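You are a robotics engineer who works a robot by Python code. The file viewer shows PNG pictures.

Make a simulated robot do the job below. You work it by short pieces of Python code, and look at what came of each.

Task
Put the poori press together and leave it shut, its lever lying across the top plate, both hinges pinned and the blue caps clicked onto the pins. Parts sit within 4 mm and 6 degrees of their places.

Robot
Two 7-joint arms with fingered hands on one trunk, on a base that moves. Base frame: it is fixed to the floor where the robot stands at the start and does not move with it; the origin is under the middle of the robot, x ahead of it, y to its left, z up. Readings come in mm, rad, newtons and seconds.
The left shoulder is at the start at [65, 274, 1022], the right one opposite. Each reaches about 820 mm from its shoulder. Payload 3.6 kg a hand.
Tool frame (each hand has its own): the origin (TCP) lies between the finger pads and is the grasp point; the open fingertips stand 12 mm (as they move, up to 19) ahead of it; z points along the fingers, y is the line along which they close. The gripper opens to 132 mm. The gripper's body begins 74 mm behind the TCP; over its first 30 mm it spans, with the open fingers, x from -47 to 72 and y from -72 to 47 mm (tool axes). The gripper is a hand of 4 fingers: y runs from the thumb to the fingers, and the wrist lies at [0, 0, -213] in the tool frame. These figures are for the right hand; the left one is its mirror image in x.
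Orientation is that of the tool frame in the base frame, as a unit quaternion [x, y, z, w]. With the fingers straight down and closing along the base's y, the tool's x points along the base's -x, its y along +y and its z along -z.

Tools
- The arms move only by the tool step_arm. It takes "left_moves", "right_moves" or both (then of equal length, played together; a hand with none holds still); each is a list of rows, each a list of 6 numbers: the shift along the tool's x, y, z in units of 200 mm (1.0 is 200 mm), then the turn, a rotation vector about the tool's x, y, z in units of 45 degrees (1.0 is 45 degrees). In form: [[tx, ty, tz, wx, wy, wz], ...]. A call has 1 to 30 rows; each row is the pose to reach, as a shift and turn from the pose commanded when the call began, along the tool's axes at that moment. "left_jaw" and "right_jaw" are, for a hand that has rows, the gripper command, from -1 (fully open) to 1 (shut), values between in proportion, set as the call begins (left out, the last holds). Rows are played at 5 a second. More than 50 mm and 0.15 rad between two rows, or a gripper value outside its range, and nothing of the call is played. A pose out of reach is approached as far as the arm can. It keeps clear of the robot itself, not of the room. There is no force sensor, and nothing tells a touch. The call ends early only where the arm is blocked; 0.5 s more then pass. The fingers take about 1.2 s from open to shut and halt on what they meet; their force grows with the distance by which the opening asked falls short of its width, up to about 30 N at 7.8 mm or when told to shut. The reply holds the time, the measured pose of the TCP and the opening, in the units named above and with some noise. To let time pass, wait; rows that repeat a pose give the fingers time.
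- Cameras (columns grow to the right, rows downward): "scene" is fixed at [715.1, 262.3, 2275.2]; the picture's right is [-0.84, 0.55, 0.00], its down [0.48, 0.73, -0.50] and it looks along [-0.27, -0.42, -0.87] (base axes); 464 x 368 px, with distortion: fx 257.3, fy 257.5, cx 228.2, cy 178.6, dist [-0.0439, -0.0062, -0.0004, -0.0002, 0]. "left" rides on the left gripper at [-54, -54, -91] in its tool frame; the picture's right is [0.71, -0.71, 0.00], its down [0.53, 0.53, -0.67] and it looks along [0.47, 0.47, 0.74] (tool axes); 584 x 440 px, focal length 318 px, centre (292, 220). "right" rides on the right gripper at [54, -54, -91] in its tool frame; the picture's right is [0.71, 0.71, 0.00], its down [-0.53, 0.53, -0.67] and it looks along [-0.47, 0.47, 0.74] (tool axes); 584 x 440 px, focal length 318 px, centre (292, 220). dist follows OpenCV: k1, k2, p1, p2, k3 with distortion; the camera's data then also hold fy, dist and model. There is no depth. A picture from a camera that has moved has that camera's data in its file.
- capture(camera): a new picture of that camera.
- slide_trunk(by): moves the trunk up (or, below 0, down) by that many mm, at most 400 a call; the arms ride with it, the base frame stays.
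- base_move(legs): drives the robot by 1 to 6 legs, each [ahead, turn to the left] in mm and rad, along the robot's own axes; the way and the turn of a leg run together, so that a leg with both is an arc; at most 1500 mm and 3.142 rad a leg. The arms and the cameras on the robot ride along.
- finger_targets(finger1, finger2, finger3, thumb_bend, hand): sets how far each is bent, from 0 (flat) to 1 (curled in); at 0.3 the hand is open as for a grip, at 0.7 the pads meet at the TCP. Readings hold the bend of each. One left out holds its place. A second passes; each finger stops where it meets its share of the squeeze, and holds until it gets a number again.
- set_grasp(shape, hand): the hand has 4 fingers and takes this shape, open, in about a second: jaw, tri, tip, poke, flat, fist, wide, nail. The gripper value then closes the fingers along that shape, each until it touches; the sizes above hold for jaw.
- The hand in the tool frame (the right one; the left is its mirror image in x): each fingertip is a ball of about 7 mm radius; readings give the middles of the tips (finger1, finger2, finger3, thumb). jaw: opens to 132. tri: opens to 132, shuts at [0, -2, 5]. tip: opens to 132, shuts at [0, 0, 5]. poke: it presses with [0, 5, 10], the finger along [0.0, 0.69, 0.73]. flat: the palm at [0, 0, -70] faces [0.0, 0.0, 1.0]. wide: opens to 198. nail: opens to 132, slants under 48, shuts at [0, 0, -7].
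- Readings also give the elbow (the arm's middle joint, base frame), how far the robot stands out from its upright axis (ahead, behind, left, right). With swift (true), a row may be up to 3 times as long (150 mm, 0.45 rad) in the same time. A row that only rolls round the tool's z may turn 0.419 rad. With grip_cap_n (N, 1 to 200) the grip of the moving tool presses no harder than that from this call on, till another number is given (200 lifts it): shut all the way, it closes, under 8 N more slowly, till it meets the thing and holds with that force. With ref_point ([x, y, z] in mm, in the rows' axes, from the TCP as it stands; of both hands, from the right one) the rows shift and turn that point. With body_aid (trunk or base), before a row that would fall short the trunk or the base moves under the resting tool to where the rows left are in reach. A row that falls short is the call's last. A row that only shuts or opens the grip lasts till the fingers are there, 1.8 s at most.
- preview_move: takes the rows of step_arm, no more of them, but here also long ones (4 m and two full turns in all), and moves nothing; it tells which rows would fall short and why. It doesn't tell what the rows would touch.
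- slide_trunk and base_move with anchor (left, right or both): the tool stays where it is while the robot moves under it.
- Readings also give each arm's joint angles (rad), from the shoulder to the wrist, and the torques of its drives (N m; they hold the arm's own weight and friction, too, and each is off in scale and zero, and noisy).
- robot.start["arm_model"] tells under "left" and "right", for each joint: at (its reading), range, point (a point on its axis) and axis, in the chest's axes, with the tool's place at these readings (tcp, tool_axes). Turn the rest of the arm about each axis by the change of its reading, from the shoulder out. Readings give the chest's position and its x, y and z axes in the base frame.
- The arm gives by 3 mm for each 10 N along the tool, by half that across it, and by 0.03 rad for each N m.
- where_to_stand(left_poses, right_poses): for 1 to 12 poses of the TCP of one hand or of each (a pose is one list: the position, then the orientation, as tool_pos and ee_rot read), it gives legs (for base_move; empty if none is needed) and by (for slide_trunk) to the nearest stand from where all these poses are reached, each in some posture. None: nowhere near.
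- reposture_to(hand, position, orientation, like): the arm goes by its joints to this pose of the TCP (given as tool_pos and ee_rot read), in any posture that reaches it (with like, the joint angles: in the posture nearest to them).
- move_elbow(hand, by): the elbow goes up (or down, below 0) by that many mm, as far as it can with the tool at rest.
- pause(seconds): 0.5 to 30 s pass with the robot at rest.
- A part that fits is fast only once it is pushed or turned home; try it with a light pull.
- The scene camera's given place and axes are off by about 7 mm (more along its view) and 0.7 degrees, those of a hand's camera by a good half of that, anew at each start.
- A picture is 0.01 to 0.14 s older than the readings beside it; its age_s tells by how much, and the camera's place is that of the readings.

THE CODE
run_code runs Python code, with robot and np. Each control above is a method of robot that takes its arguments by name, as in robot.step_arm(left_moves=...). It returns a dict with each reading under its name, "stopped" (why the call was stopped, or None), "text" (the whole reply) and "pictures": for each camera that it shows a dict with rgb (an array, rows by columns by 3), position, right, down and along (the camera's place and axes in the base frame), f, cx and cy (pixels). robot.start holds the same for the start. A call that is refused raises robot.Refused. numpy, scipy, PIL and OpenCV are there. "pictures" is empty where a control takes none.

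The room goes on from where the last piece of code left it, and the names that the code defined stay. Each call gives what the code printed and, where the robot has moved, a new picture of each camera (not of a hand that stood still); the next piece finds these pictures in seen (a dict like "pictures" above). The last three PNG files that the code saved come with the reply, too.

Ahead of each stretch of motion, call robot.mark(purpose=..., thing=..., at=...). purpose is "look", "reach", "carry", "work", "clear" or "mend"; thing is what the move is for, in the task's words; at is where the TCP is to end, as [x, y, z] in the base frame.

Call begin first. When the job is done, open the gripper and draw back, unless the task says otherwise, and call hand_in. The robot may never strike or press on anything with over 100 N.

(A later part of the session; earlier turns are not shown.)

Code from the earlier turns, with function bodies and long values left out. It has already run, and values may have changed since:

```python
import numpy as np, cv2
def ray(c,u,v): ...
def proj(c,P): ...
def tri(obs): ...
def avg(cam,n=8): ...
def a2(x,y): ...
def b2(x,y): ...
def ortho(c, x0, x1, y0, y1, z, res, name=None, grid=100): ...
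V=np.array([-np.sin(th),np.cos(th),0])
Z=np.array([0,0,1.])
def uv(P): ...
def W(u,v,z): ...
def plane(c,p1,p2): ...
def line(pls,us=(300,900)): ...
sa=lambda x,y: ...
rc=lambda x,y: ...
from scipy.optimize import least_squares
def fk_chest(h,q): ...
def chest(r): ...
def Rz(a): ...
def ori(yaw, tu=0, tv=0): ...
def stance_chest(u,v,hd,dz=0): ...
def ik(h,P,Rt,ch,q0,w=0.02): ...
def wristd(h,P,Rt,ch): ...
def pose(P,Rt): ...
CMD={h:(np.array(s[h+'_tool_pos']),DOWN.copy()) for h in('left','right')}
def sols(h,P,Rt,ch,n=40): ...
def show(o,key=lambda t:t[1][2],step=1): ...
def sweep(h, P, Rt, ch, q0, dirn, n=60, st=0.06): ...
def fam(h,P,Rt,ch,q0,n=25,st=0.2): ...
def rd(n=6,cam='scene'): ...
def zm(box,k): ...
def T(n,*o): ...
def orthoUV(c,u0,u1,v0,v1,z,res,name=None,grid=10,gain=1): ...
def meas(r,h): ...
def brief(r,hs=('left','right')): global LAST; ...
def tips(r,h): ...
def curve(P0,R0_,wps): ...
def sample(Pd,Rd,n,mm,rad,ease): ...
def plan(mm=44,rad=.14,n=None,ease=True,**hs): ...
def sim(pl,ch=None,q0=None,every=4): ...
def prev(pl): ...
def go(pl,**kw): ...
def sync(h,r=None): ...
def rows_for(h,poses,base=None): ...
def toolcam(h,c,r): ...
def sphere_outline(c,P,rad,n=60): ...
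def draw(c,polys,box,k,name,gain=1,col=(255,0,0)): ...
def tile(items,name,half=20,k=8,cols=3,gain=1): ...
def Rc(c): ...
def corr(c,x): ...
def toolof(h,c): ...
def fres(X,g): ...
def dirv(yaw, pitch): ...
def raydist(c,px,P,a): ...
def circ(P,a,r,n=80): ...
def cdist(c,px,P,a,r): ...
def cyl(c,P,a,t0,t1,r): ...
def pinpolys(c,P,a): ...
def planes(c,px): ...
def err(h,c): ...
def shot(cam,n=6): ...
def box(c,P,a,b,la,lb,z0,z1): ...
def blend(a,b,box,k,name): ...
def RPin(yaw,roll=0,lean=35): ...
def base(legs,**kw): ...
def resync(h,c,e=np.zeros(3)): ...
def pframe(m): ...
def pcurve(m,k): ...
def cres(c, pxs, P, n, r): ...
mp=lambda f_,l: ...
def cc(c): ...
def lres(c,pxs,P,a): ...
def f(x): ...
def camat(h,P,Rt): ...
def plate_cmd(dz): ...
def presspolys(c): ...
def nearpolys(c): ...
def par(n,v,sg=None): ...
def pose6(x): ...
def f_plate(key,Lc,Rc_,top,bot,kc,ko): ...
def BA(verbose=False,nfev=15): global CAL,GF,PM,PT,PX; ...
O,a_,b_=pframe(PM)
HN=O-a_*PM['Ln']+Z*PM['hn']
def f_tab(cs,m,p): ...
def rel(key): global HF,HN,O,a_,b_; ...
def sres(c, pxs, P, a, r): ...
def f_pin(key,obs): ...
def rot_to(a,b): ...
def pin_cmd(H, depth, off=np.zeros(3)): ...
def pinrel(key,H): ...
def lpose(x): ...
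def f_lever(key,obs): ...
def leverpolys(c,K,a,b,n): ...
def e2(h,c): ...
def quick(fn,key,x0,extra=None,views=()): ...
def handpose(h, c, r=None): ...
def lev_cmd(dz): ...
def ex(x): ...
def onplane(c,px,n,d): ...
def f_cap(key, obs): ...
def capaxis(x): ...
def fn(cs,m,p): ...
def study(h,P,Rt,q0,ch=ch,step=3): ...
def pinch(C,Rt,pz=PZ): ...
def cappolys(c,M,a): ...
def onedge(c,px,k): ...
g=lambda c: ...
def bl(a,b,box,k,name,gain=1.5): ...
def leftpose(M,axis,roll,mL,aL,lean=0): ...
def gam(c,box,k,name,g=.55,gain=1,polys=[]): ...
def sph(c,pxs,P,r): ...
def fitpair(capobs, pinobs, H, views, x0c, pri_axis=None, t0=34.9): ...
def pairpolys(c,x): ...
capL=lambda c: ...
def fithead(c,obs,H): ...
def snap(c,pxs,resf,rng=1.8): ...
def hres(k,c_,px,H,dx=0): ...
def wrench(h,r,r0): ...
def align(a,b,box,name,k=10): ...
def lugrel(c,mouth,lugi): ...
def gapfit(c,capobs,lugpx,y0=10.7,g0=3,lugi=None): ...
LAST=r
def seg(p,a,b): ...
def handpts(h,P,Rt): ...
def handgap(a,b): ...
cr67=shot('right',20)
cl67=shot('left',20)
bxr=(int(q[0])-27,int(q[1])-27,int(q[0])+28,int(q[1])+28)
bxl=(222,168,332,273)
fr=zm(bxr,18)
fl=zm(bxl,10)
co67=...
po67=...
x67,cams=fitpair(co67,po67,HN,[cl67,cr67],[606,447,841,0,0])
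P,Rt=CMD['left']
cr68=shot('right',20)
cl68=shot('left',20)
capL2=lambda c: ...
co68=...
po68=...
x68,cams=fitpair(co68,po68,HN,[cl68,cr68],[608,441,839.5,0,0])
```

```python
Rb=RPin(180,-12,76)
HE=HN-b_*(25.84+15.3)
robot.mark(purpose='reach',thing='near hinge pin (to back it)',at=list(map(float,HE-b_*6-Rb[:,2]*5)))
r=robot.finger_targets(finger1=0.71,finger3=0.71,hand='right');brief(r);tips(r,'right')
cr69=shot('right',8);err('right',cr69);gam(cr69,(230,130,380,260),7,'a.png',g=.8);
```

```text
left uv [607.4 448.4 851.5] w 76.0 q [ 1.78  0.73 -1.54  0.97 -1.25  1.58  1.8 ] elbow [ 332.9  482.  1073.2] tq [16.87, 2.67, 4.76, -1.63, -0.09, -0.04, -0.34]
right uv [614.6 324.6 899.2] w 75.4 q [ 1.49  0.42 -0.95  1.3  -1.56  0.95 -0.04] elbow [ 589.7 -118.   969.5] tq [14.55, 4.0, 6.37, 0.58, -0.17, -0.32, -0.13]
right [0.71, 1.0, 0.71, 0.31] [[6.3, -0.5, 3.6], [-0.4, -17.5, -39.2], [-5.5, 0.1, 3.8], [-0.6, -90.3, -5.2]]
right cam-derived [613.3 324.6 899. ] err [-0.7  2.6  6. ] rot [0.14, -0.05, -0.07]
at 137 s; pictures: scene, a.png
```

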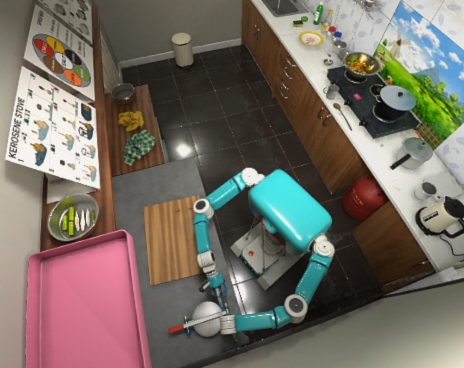

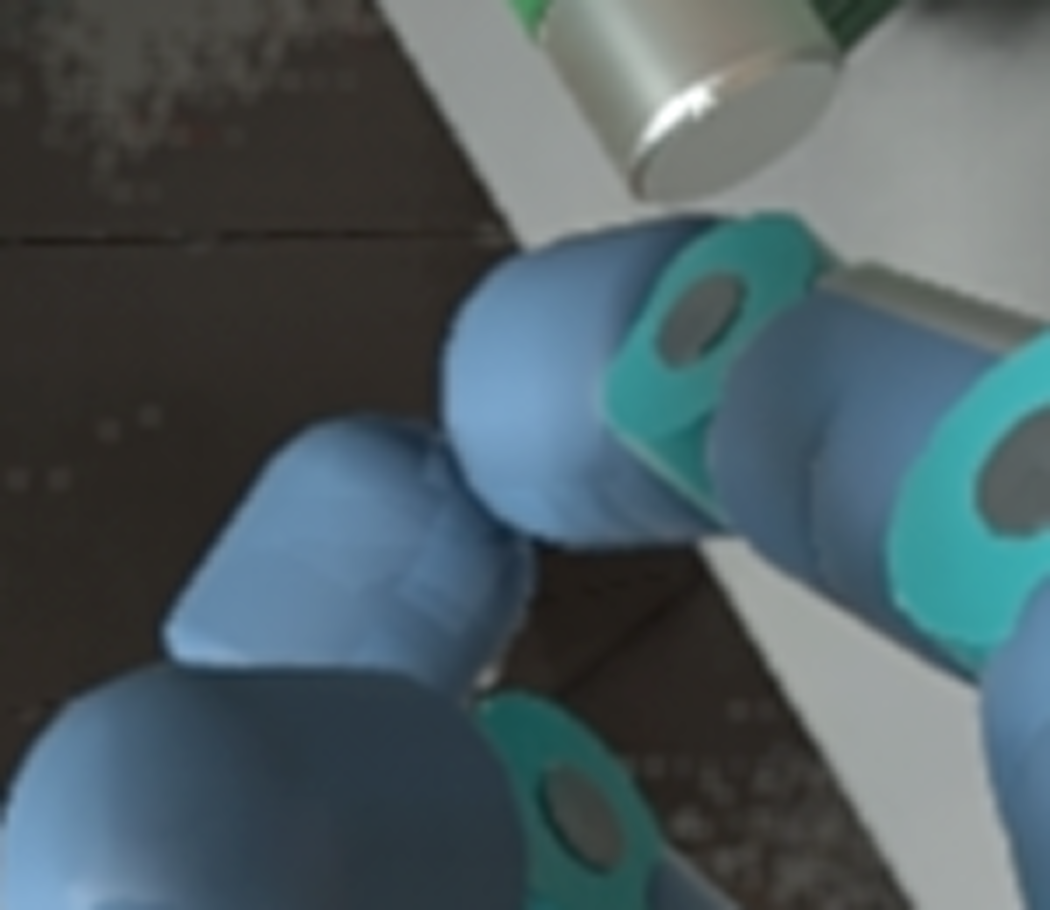

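```python
off=W(-.3,2.3,4.2)
Pb=HE-b_*(6.5+3.5)-Rb[:,2]*3.7;print(uv(Pb))
P,Rt=CMD['left']
pl=plan(right=[(Pb-off+Z*16-V*7,RPin(180,-12,70)),(Pb-off,Rb)],left=[(P+a_*.9-b_*.8-Z*.6,Rt)],n=7)
sim({'right':pl['right']},every=3);print([round(handgap(a,b)) for a,b in zip(pl['left'],pl['right'])], round(handgap((P-b_*16,Rt),(Pb+b_*8,Rb))))
r=go(pl)
cr70=shot('right',10);cl70=shot('left',16);err('right',cr70);err('left',cl70)
bxh3=(225,105,345,225);c=cc(cr70)
gam(c,bxh3,9,'a.png',g=.8,polys=pinpolys(c,HN-b_*25.84,b_)[:4]);gam(cl70,bxl,10,'b.png',g=.7,gain=1.5);
```

```text
[608.4 345.9 840.6]
right 2 [ 1.33  0.43 -0.94  1.4  -1.68  0.71 -0.03] el [ 586.  -139.3  923.4] e 0.0 m 0.83
right 5 [ 1.16  0.37 -0.93  1.4  -1.73  0.45 -0.15] el [ 566.3 -146.2  868.9] e 0.0 m 0.77
right 6 [ 1.14  0.36 -0.92  1.39 -1.71  0.42 -0.2 ] el [ 561.9 -145.3  860.9] e 0.0 m 0.76
[23, 25, 27, 30, 33, 35, 37] 12
right uv [609.1 346.4 841.6] w 75.4 q [ 1.15  0.36 -0.92  1.39 -1.71  0.42 -0.2 ] elbow [ 562.7 -144.1  861.6] tq [13.42, 2.37, 6.32, 2.13, -0.14, -0.51, -0.2]
left uv [608.4 450.2 848.9] w 76.0 q [ 1.77  0.73 -1.54  0.96 -1.25  1.58  1.79] elbow [ 335.8  478.6 1071.5] tq [16.42, 3.45, 4.62, -1.87, -0.07, -0.05, -0.35]
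right err uv [0.4 2.8 5.2] rot [0.22, -0.04, 0.18]
left err uv [-3.3  2.2  1.6] rot [0.19, -0.15, 0.3]
right cam-derived [608.4 346.1 840.7] err [-0.3  2.4  4.3] rot [0.21, -0.09, 0.05]
left cam-derived [607.8 450.2 848.9] err [-3.8  2.3  1.6] rot [0.25, 0.03, 0.34]
at 138 s; pictures: scene, right, a.png, b.png
```

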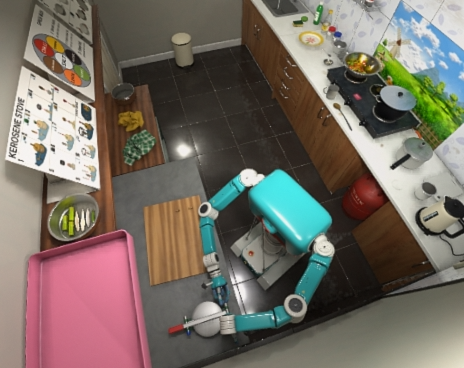

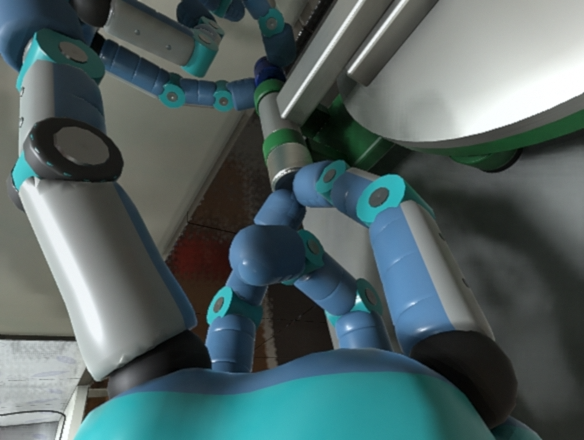

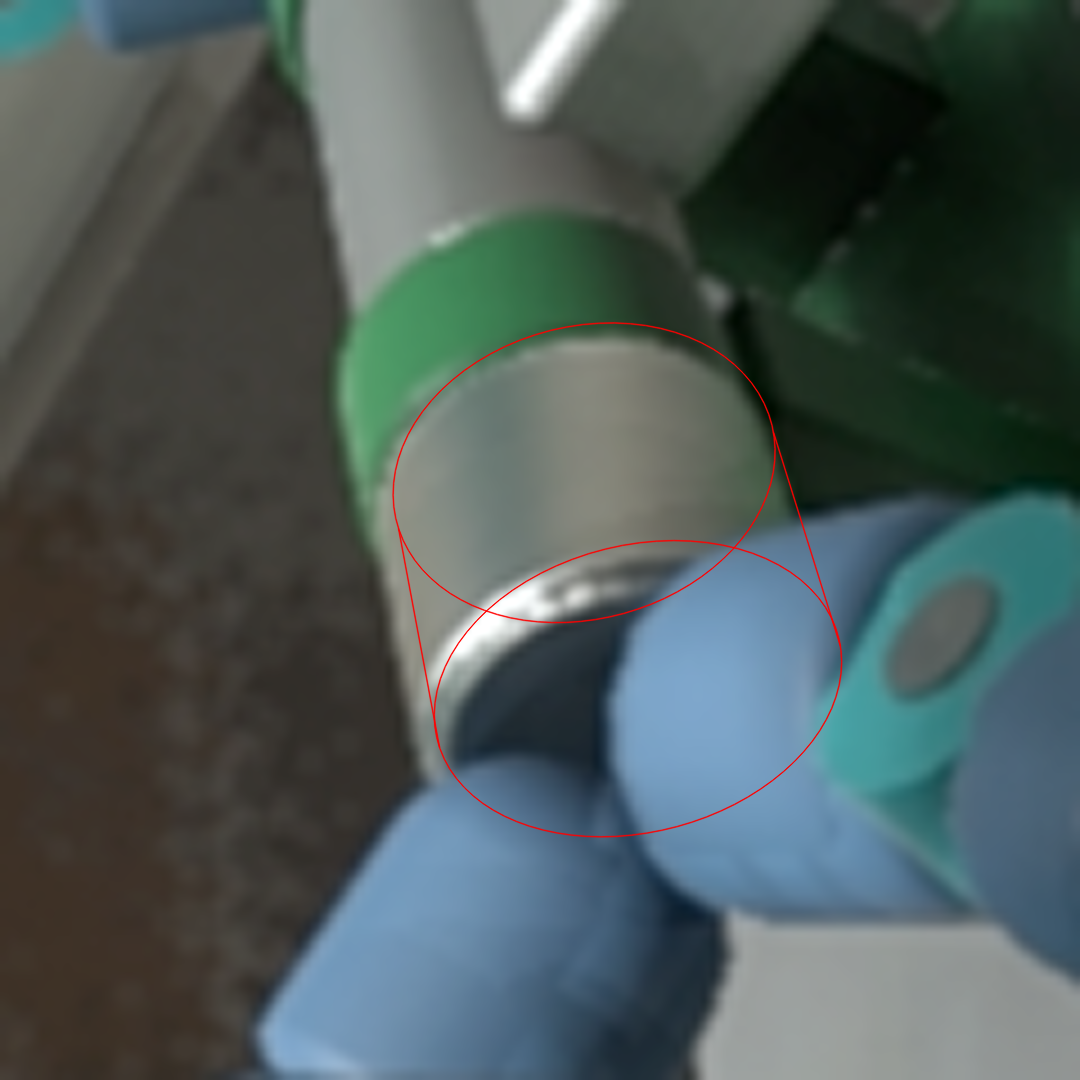

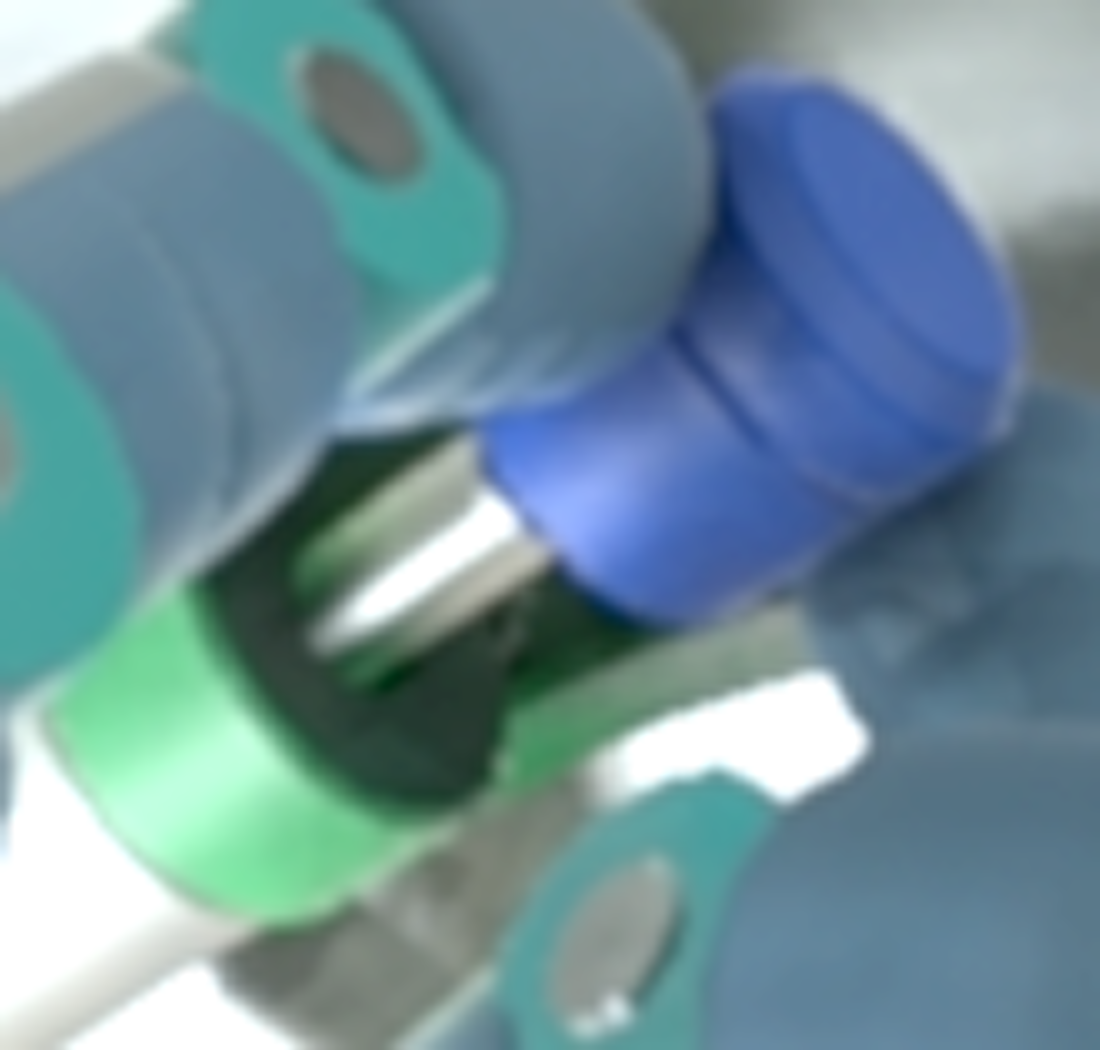

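```python
cr70=shot('right',24)
bxr2=(238,45,300,115);gam(cr70,bxr2,15,'a.png',g=.55,gain=1.8)
fh=zm(bxh3,9);c_=cc(cr70)
ho=[('sil',mp(fh,[(383,590),(400,670),(418,750),(775,470),(790,515)])),('junc',mp(fh,[(385,480),(430,400),(510,352),(610,337),(700,360),(750,410)])),
 ('lugi',mp(fh,[(338,380),(365,295),(430,238),(540,208),(630,228),(690,275)])),('lsil',mp(fh,[(350,470),(365,540)]))]
Ph,Rh=handpose('right',cr70)
for bias in(0,.6):
    so=least_squares(lambda x:np.r_[np.concatenate([hres(k,c_,px,HN+W(*x[:3]),x[3])-bias for k,px in ho])/.6,x[:3]/1.5,x[3]/2],np.zeros(4),loss='soft_l1',f_scale=1.5);print(so.x)
    He=HN+W(*so.x[:3])-b_*(PM['wo']+so.x[3]+15.3);print('end face minus tips middle, uv',uv(He-Ph-Rh[:,2]*3.7))
```

```text
[ 0.4 -2.1  1.9  0.6]
end face minus tips middle, uv [0.5 7.1 1.7]
[-0.5 -1.   1.   0.7]
end face minus tips middle, uv [-0.4  8.2  0.9]
at 138 s; pictures: a.png
```

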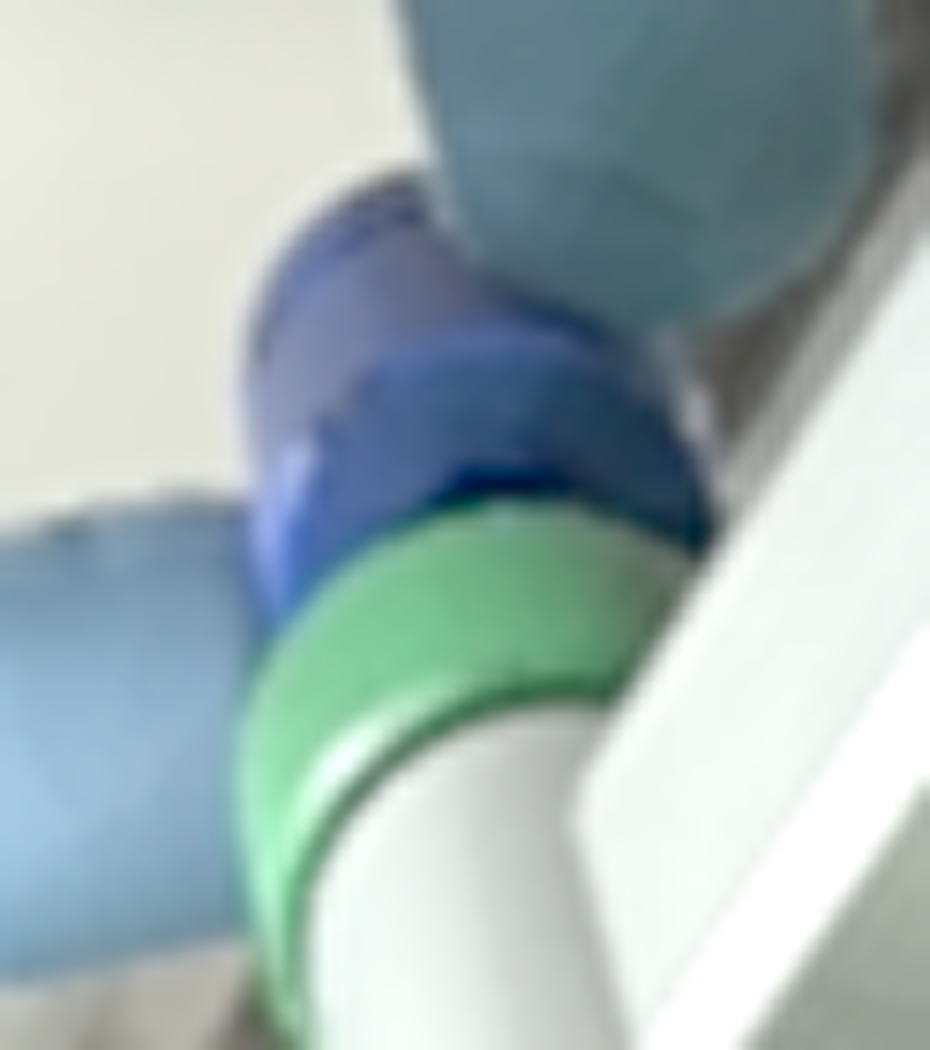

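```python
fr2=zm(bxr2,15)
co70=capL2(cl70)+[(cr70,'sil',mp(fr2,[(243,400),(250,490),(258,560),(690,390),(715,460)])),(cr70,'mouth',mp(fr2,[(285,480),(370,370),(500,325),(610,345)])),(cr70,'cham',mp(fr2,[(250,335),(310,225),(400,175)]))]
po70=[(cl70,'sil',mp(fl,[(450,447),(390,490),(330,535),(535,572),(475,613),(415,655)])),
 (cl70,'lugo',mp(fl,[(503,740),(465,802),(390,808),(308,760),(240,668),(205,585),(508,680)])),
 (cr70,'lugo',mp(fr2,[(238,770),(270,650),(360,550),(480,503),(590,510),(680,550)]))]
x70,cams=fitpair(co70,po70,HN,[cl70,cr70],[608.5,442,838.5,0,0],t0=35.3)
for c,bx,k,nm in((cams[0],bxl,10,'b.png'),(cams[1],bxr2,15,'a.png')):gam(c,bx,k,nm,gain=1.5,polys=pairpolys(c,x70))
```

```text
cap res [ 1.4  2.2  2.   1.  -0.7 -0.5 -0.8 -1.1  0.1  0.2  0.1  0.3  1.   1.2  2.   1.5  0.1  0.2  0.2 -0.3  0.5  0.9 -0.3  0.1 -0.2 -0.2 -0.1  0.3 -0.6 -0.5 -0.8] 
pin res [ 0.4  0.4  0.   0.1  0.2  0.4 -1.2 -0.6  0.3  0.4 -0.6 -0.8 -0.1  1.2  0.3  0.1  0.3  0.3  0.8]
cap [608.96, 440.97, 838.02, -0.32, -1.01] sd ang [0.9 1.1] ball rel hinge [-0.38, 35.3, -0.42] r 3.13
mouth - ball centre (a,b,z) [0.9, 4.99, -1.24] sd [0.38, 2.03, 0.61]
view corr [[-0.6, 0.59, 1.63, -0.04, -0.02, -0.03], [1.26, 0.28, 0.18, 0.0, 0.06, 0.02]]
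at 138 s; pictures: b.png, a.png
```

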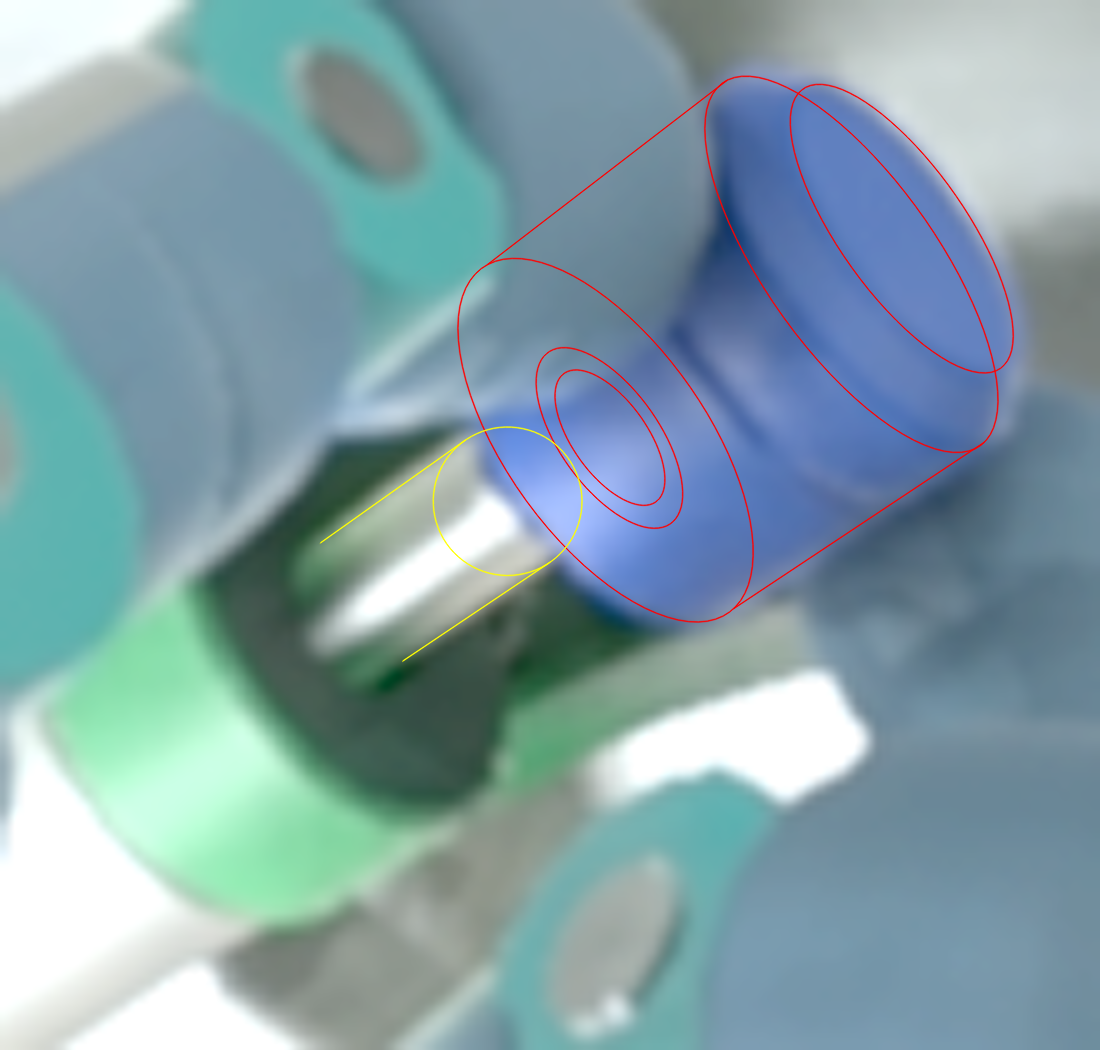

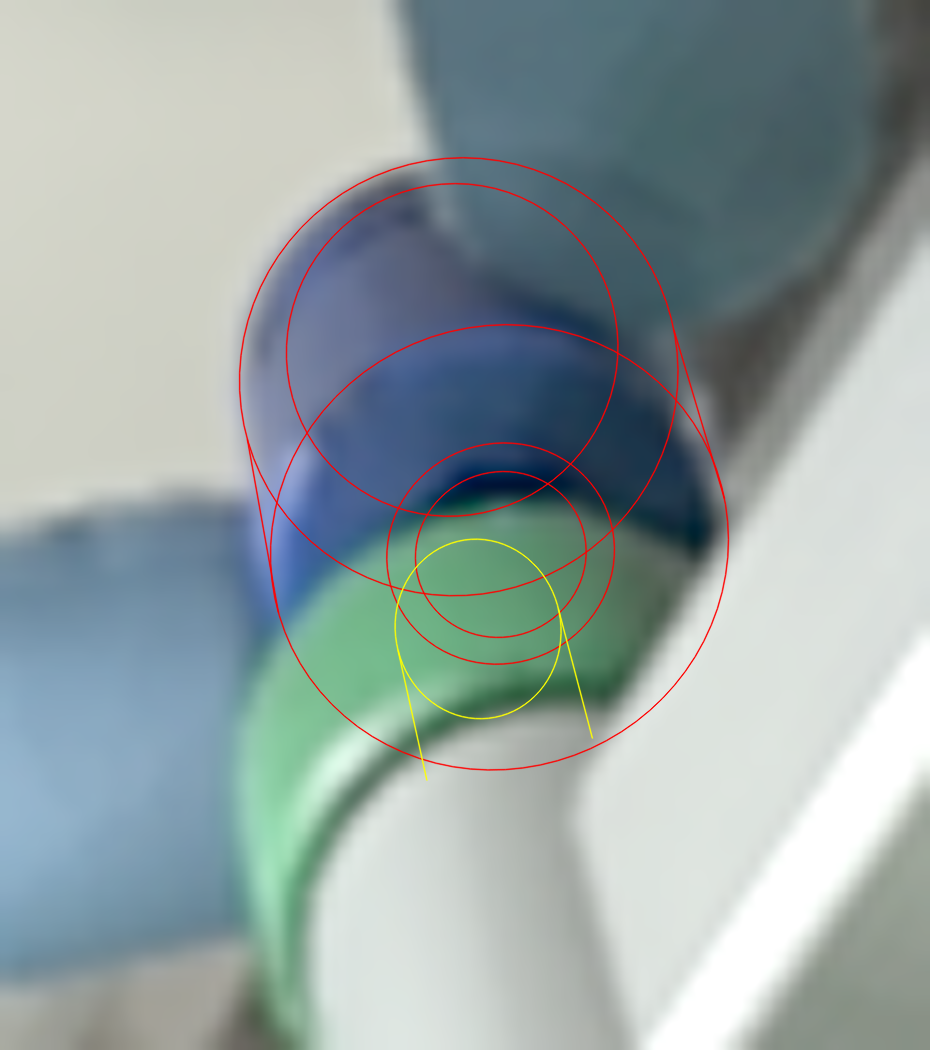

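```python
P,Rt=CMD['left'];Pr,Rr=CMD['right']
robot.mark(purpose='work',thing='second blue cap',at=list(map(float,P-b_*14)))
base_l={'left_joint torques':[16.6,3.1,4.7,-1.75,-.07,-.06,-.335]};base_r={'right_joint torques':LAST['right_joint torques']}
r=go(plan(left=[(P-b_*9+Z*.2,Rt)],right=[(Pr+b_*1.0+Z*.6,Rr)],n=5))
cl71=shot('left',16);cr71=shot('right',10);err('left',cl71);err('right',cr71)
print('force the left arm exerts',wrench('left',r,base_l),'right',wrench('right',r,base_r))
gam(cl71,bxl,10,'b.png',g=.7,gain=1.5);gam(cr71,(225,45,345,225),6,'a.png',g=.8);
```

```text
left uv [607.1 439.  849.8] w 76.0 q [ 1.78  0.73 -1.53  0.99 -1.25  1.57  1.83] elbow [ 333.3  481.5 1072.9] tq [16.31, 2.38, 4.58, -1.74, 0.09, -0.02, -0.39]
right uv [609.1 345.5 842.2] w 75.3 q [ 1.15  0.36 -0.92  1.39 -1.71  0.42 -0.19] elbow [ 565.4 -142.3  864.6] tq [13.76, 2.62, 6.32, 2.25, -0.16, -0.5, -0.14]
left err uv [-4.5  0.1  2.3] rot [0.2, -0.15, 0.42]
right err uv [0.4 0.8 5.2] rot [0.22, -0.04, 0.18]
left cam-derived [608.2 439.3 848.5] err [-3.4  0.3  0.9] rot [0.09, -0.1, 0.4]
right cam-derived [609.2 347.  840.9] err [0.5 2.4 3.9] rot [0.28, -0.1, 0.04]
force the left arm exerts [-0.3 -0.7 -0.6] right [-0.1 -0.7  0.3]
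at 140 s; pictures: scene, left, b.png, a.png
```

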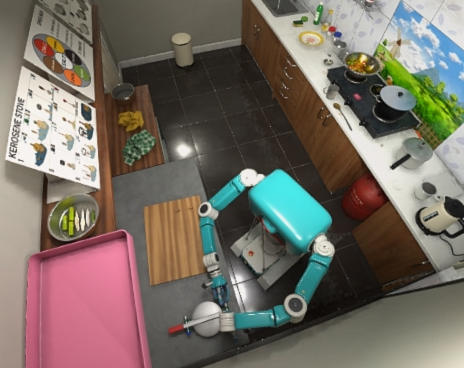

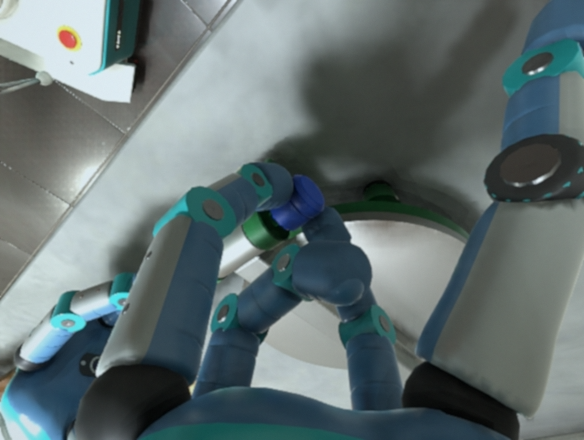

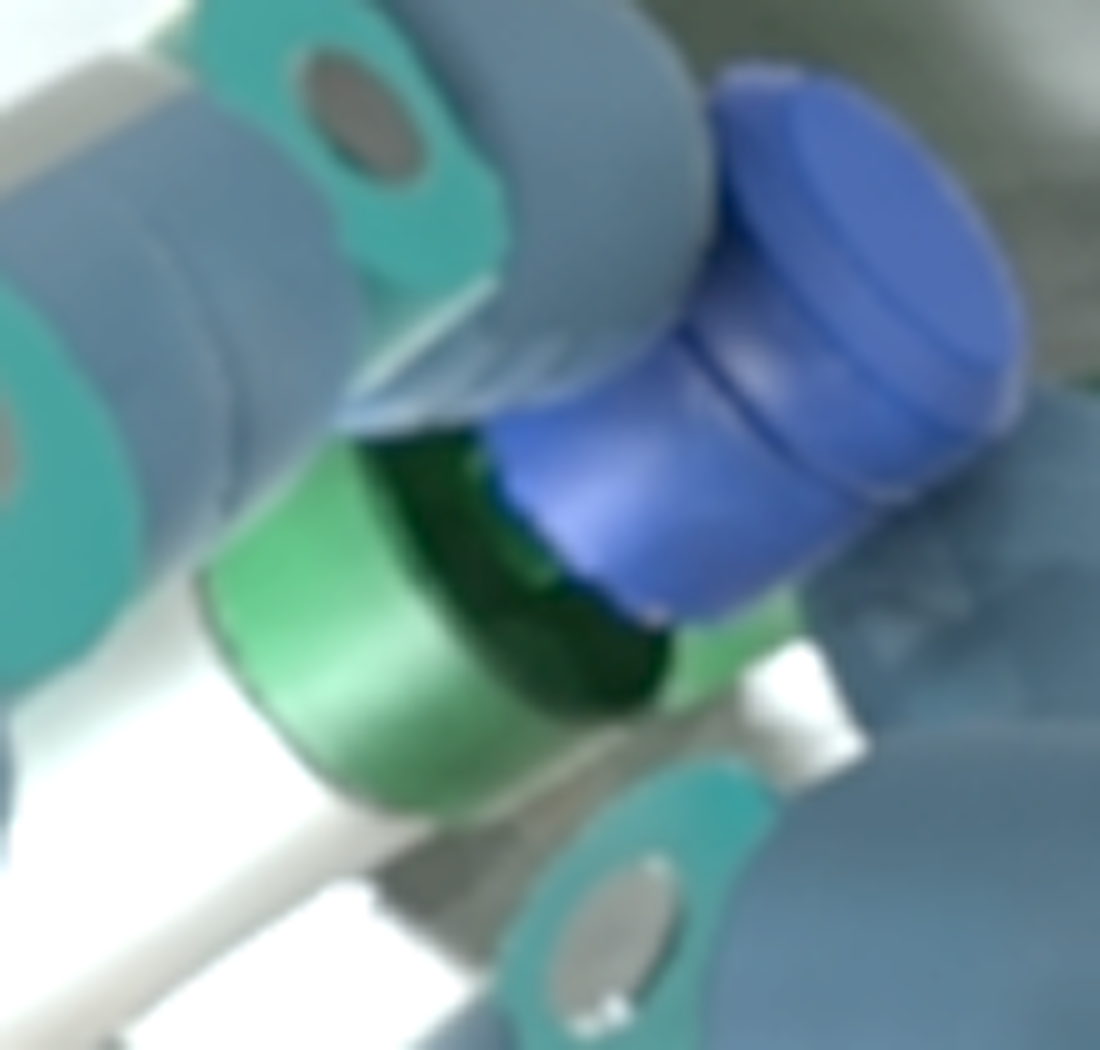

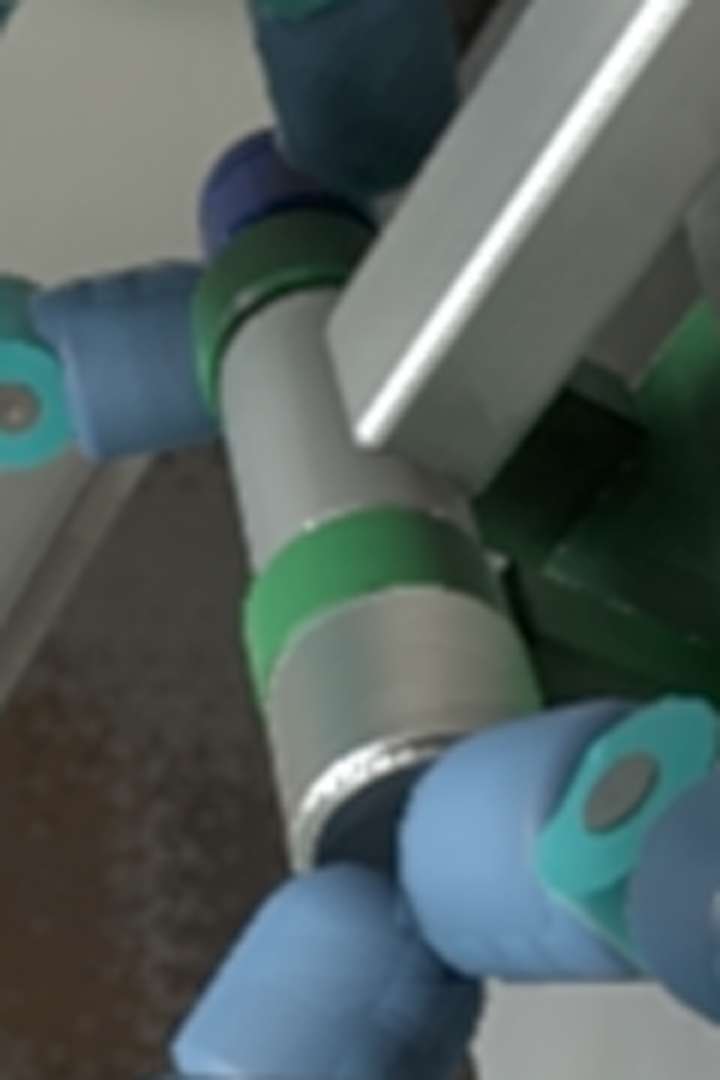

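```python
co71=[(cl71,k,[(x+.3,y-.2) for x,y in px]) for _,k,px in capL2(cl71)]
x=gapfit(cl71,co71,mp(fl,[(668,660),(640,708),(570,715),(490,665),(420,570),(370,470)]),y0=7.5,g0=6)
r=robot.finger_targets(thumb_bend=0.662,hand='left');brief(r);tips(r,'left')
cl72=shot('left',12);cr72=shot('right',10);err('left',cl72)
print('force the left arm exerts',wrench('left',r,base_l),'right',wrench('right',r,base_r))
gam(cl72,(222,138,372,273),7,'b.png',g=.7,gain=1.5);
```

```text
gap 5.65 off [0.6 0.2] cap [607.3 433.2 840.8  -0.6  -0.3] in hand [-0.6  5.8  7.9] cost 7.6 lug res [-0.8  0.2  1.   0.5 -1.1 -0.6]
left uv [607.  439.1 849.7] w 3.0 q [ 1.78  0.73 -1.53  0.99 -1.25  1.57  1.83] elbow [ 333.3  481.5 1072.9] tq [15.8, 2.53, 4.45, -1.38, 0.12, -0.04, -0.36]
right uv [609.1 345.3 842.3] w 75.3 q [ 1.15  0.36 -0.92  1.39 -1.71  0.42 -0.19] elbow [ 565.4 -142.3  864.6] tq [13.48, 2.64, 5.8, 2.56, -0.18, -0.4, -0.11]
left [0.67, 1.0, 0.64, 0.66] [[-10.9, 1.0, 7.0], [-0.5, -17.2, -38.8], [14.2, 0.1, 8.5], [-0.5, -14.1, 5.5]]
left cam-derived [608.1 439.3 848.4] err [-3.5  0.4  0.9] rot [0.09, -0.06, 0.37]
force the left arm exerts [-0.4 -0.9 -1.5] right [-0.7 -1.3 -0. ]
at 141 s; pictures: scene, left, b.png
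```

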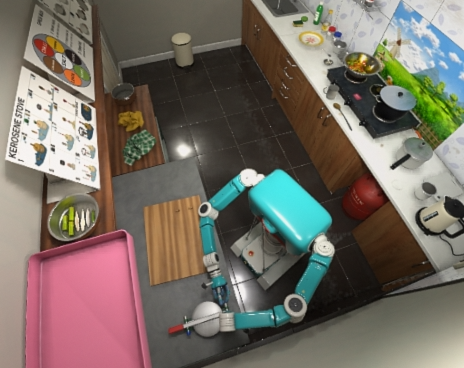

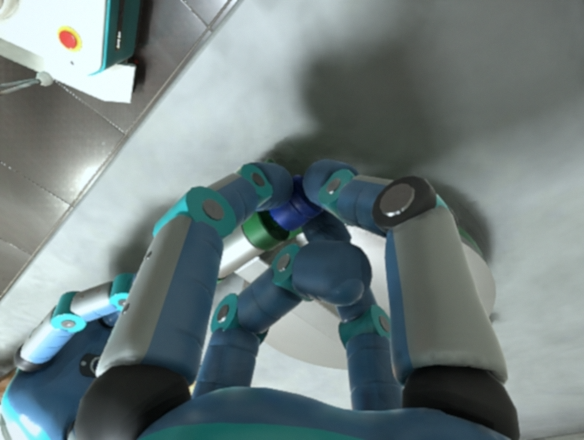

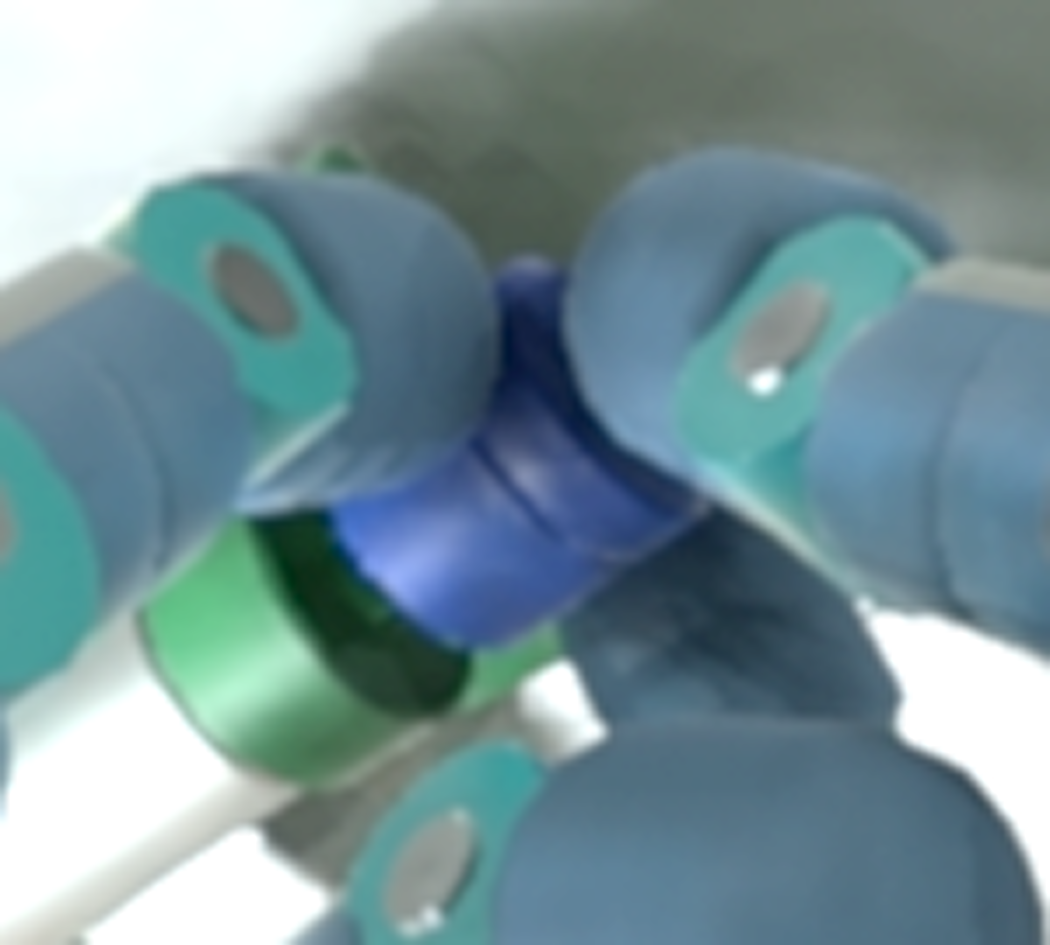

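```python
P,Rt=CMD['left'];Pr,Rr=CMD['right']
r=go(plan(left=[(P-b_*9,Rt)],right=[(Pr+b_*4,Rr)],n=5))
cl73=shot('left',16);cr73=shot('right',12);err('left',cl73);err('right',cr73);tips(r,'left');tips(r,'right')
print('force the left arm exerts',wrench('left',r,base_l),'right',wrench('right',r,base_r))
gam(cl73,bxl,10,'b.png',g=.7,gain=1.5);gam(cr73,(225,45,345,225),6,'a.png',g=.8);
```

```text
left uv [609.  434.5 849.7] w 3.3 q [ 1.78  0.72 -1.54  0.99 -1.26  1.58  1.84] elbow [ 334.7  477.1 1071.8] tq [17.13, -2.57, 7.16, 0.85, 2.06, -0.84, -0.37]
right uv [610.6 346.7 840.8] w 75.3 q [ 1.15  0.36 -0.92  1.39 -1.72  0.42 -0.18] elbow [ 565.4 -142.3  864.6] tq [15.05, -0.02, 5.68, 3.21, -0.08, -0.82, -0.17]
left err uv [-2.5  4.5  2.2] rot [0.75, 0.05, 0.51]
right err uv [ 1.9 -1.9  3.8] rot [0.02, -0.01, -0.04]
left cam-derived [608.7 435.7 850.2] err [-2.9  5.7  2.7] rot [0.63, -0.03, 0.55]
right cam-derived [609.4 347.3 840.2] err [ 0.7 -1.4  3.3] rot [0.16, -0.06, -0.1]
left [0.67, 1.0, 0.64, 0.64] [[-10.9, 1.0, 7.0], [-0.5, -17.2, -38.8], [14.2, 0.1, 8.5], [0.2, -13.9, 4.5]]
right [0.71, 1.0, 0.71, 0.31] [[5.1, 0.1, 3.2], [-0.4, -17.5, -39.2], [-5.5, 0.1, 3.8], [-0.6, -90.3, -5.2]]
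force the left arm exerts [  1.2 -10.6  -1.1] right [-1.2  6.4  0.3]
at 142 s; pictures: scene, left, b.png, a.png
```

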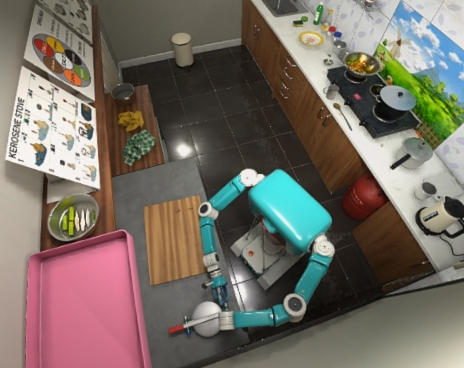

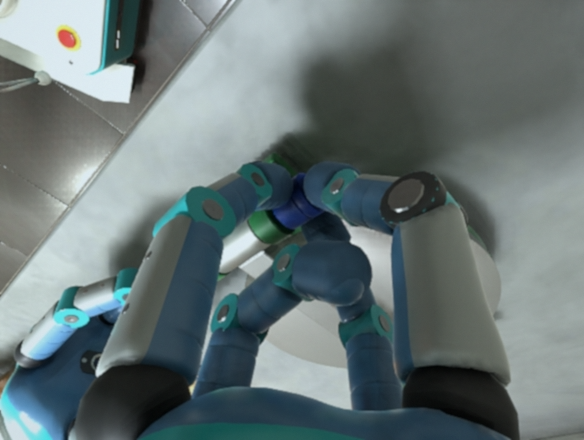

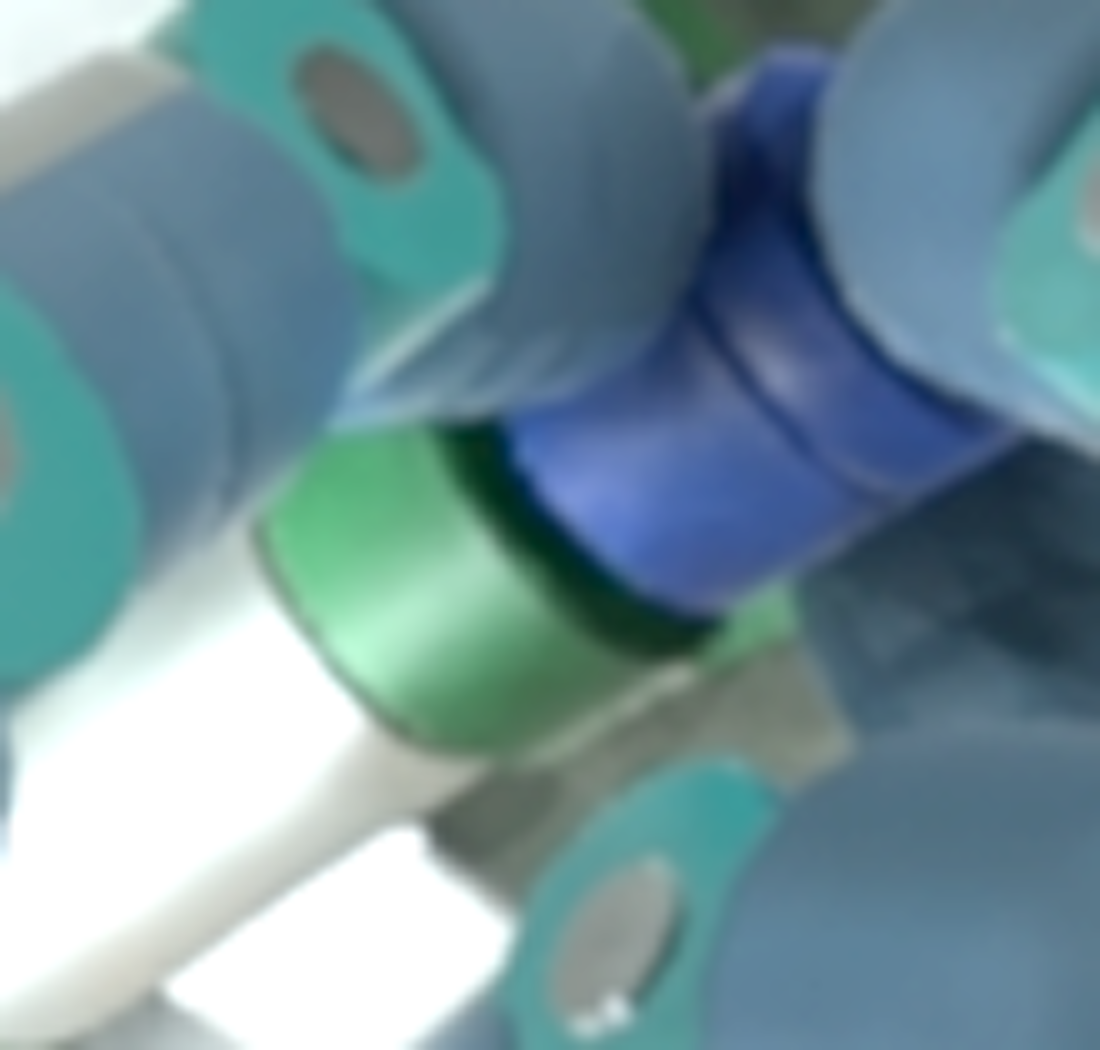

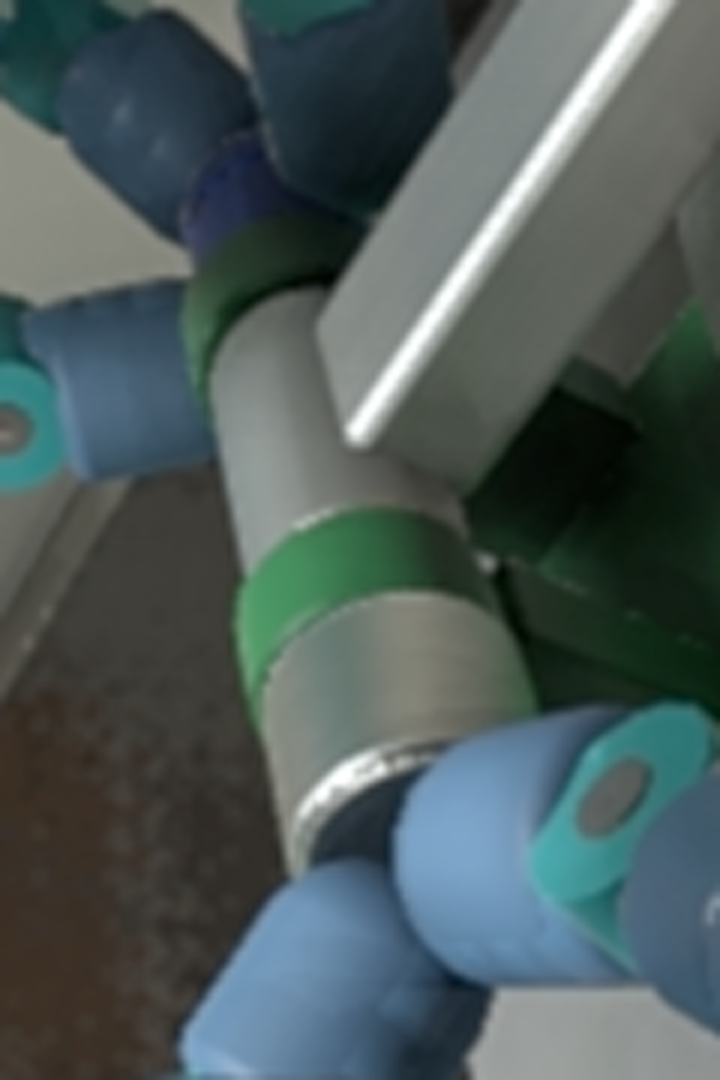

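```python
co73=[(cl73,'mouth',mp(fl,[(505,440),(545,510),(612,578),(690,612)])),(cl73,'seam',mp(fl,[(705,320),(762,398),(825,458),(890,490)])),(cl73,'sil',mp(fl,[(765,590),(835,545),(950,468),(725,92)]))]
x=gapfit(cl73,co73,mp(fl,[(715,640),(660,660),(600,640),(530,575),(470,495),(438,435)]),y0=6.5,g0=3)
P,Rt=CMD['left'];Pr,Rr=CMD['right']
r=go(plan(left=[(P-b_*5,Rt)],right=[(Pr+b_*4,Rr)],n=3))
cl74=shot('left',16);cr74=shot('right',12);err('left',cl74);err('right',cr74);tips(r,'left');tips(r,'right')
print('force the left arm exerts',wrench('left',r,base_l),'right',wrench('right',r,base_r))
gam(cl74,bxl,10,'b.png',g=.7,gain=1.5);gam(cr74,(225,45,345,225),6,'a.png',g=.8);
```

```text
gap 2.35 off [0.1 0. ] cap [607.9 430.4 842.5   0.4  -1.3] in hand [-0.5  5.2  7.9] cost 4.5 lug res [-0.3  0.3  0.6 -0.4 -0.4 -0. ]
left uv [608.4 432.9 851.6] w 4.7 q [ 1.79  0.72 -1.54  1.   -1.26  1.57  1.85] elbow [ 333.9  477.8 1074.6] tq [16.92, -4.47, 7.85, 2.92, 3.25, -0.94, -0.26]
right uv [609.4 347.1 842.1] w 75.6 q [ 1.15  0.36 -0.92  1.38 -1.71  0.42 -0.2 ] elbow [ 561.3 -140.7  866.6] tq [16.09, -2.02, 5.52, 2.51, -0.37, -1.37, -0.06]
left err uv [-3.2  7.9  4.1] rot [1.02, -0.14, 0.74]
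right err uv [ 0.7 -5.5  5.1] rot [0.03, -0.1, -0.12]
left cam-derived [607.5 433.  850.8] err [-4.1  8.   3.2] rot [1.12, -0.07, 0.81]
right cam-derived [609.2 346.7 840.8] err [ 0.5 -5.9  3.9] rot [0.08, -0.22, -0.04]
left [0.67, 1.0, 0.65, 0.66] [[-10.9, 1.0, 7.0], [-0.5, -17.2, -38.8], [12.9, 0.6, 8.2], [-0.3, -15.3, 7.3]]
right [0.71, 1.0, 0.72, 0.31] [[6.2, -0.5, 3.5], [-0.4, -17.5, -39.2], [-3.9, -0.2, 2.7], [-0.6, -90.3, -5.2]]
force the left arm exerts [  0.  -16.1  -2.3] right [ 1.4 17.7 -1. ]
at 143 s; pictures: scene, b.png, a.png
```

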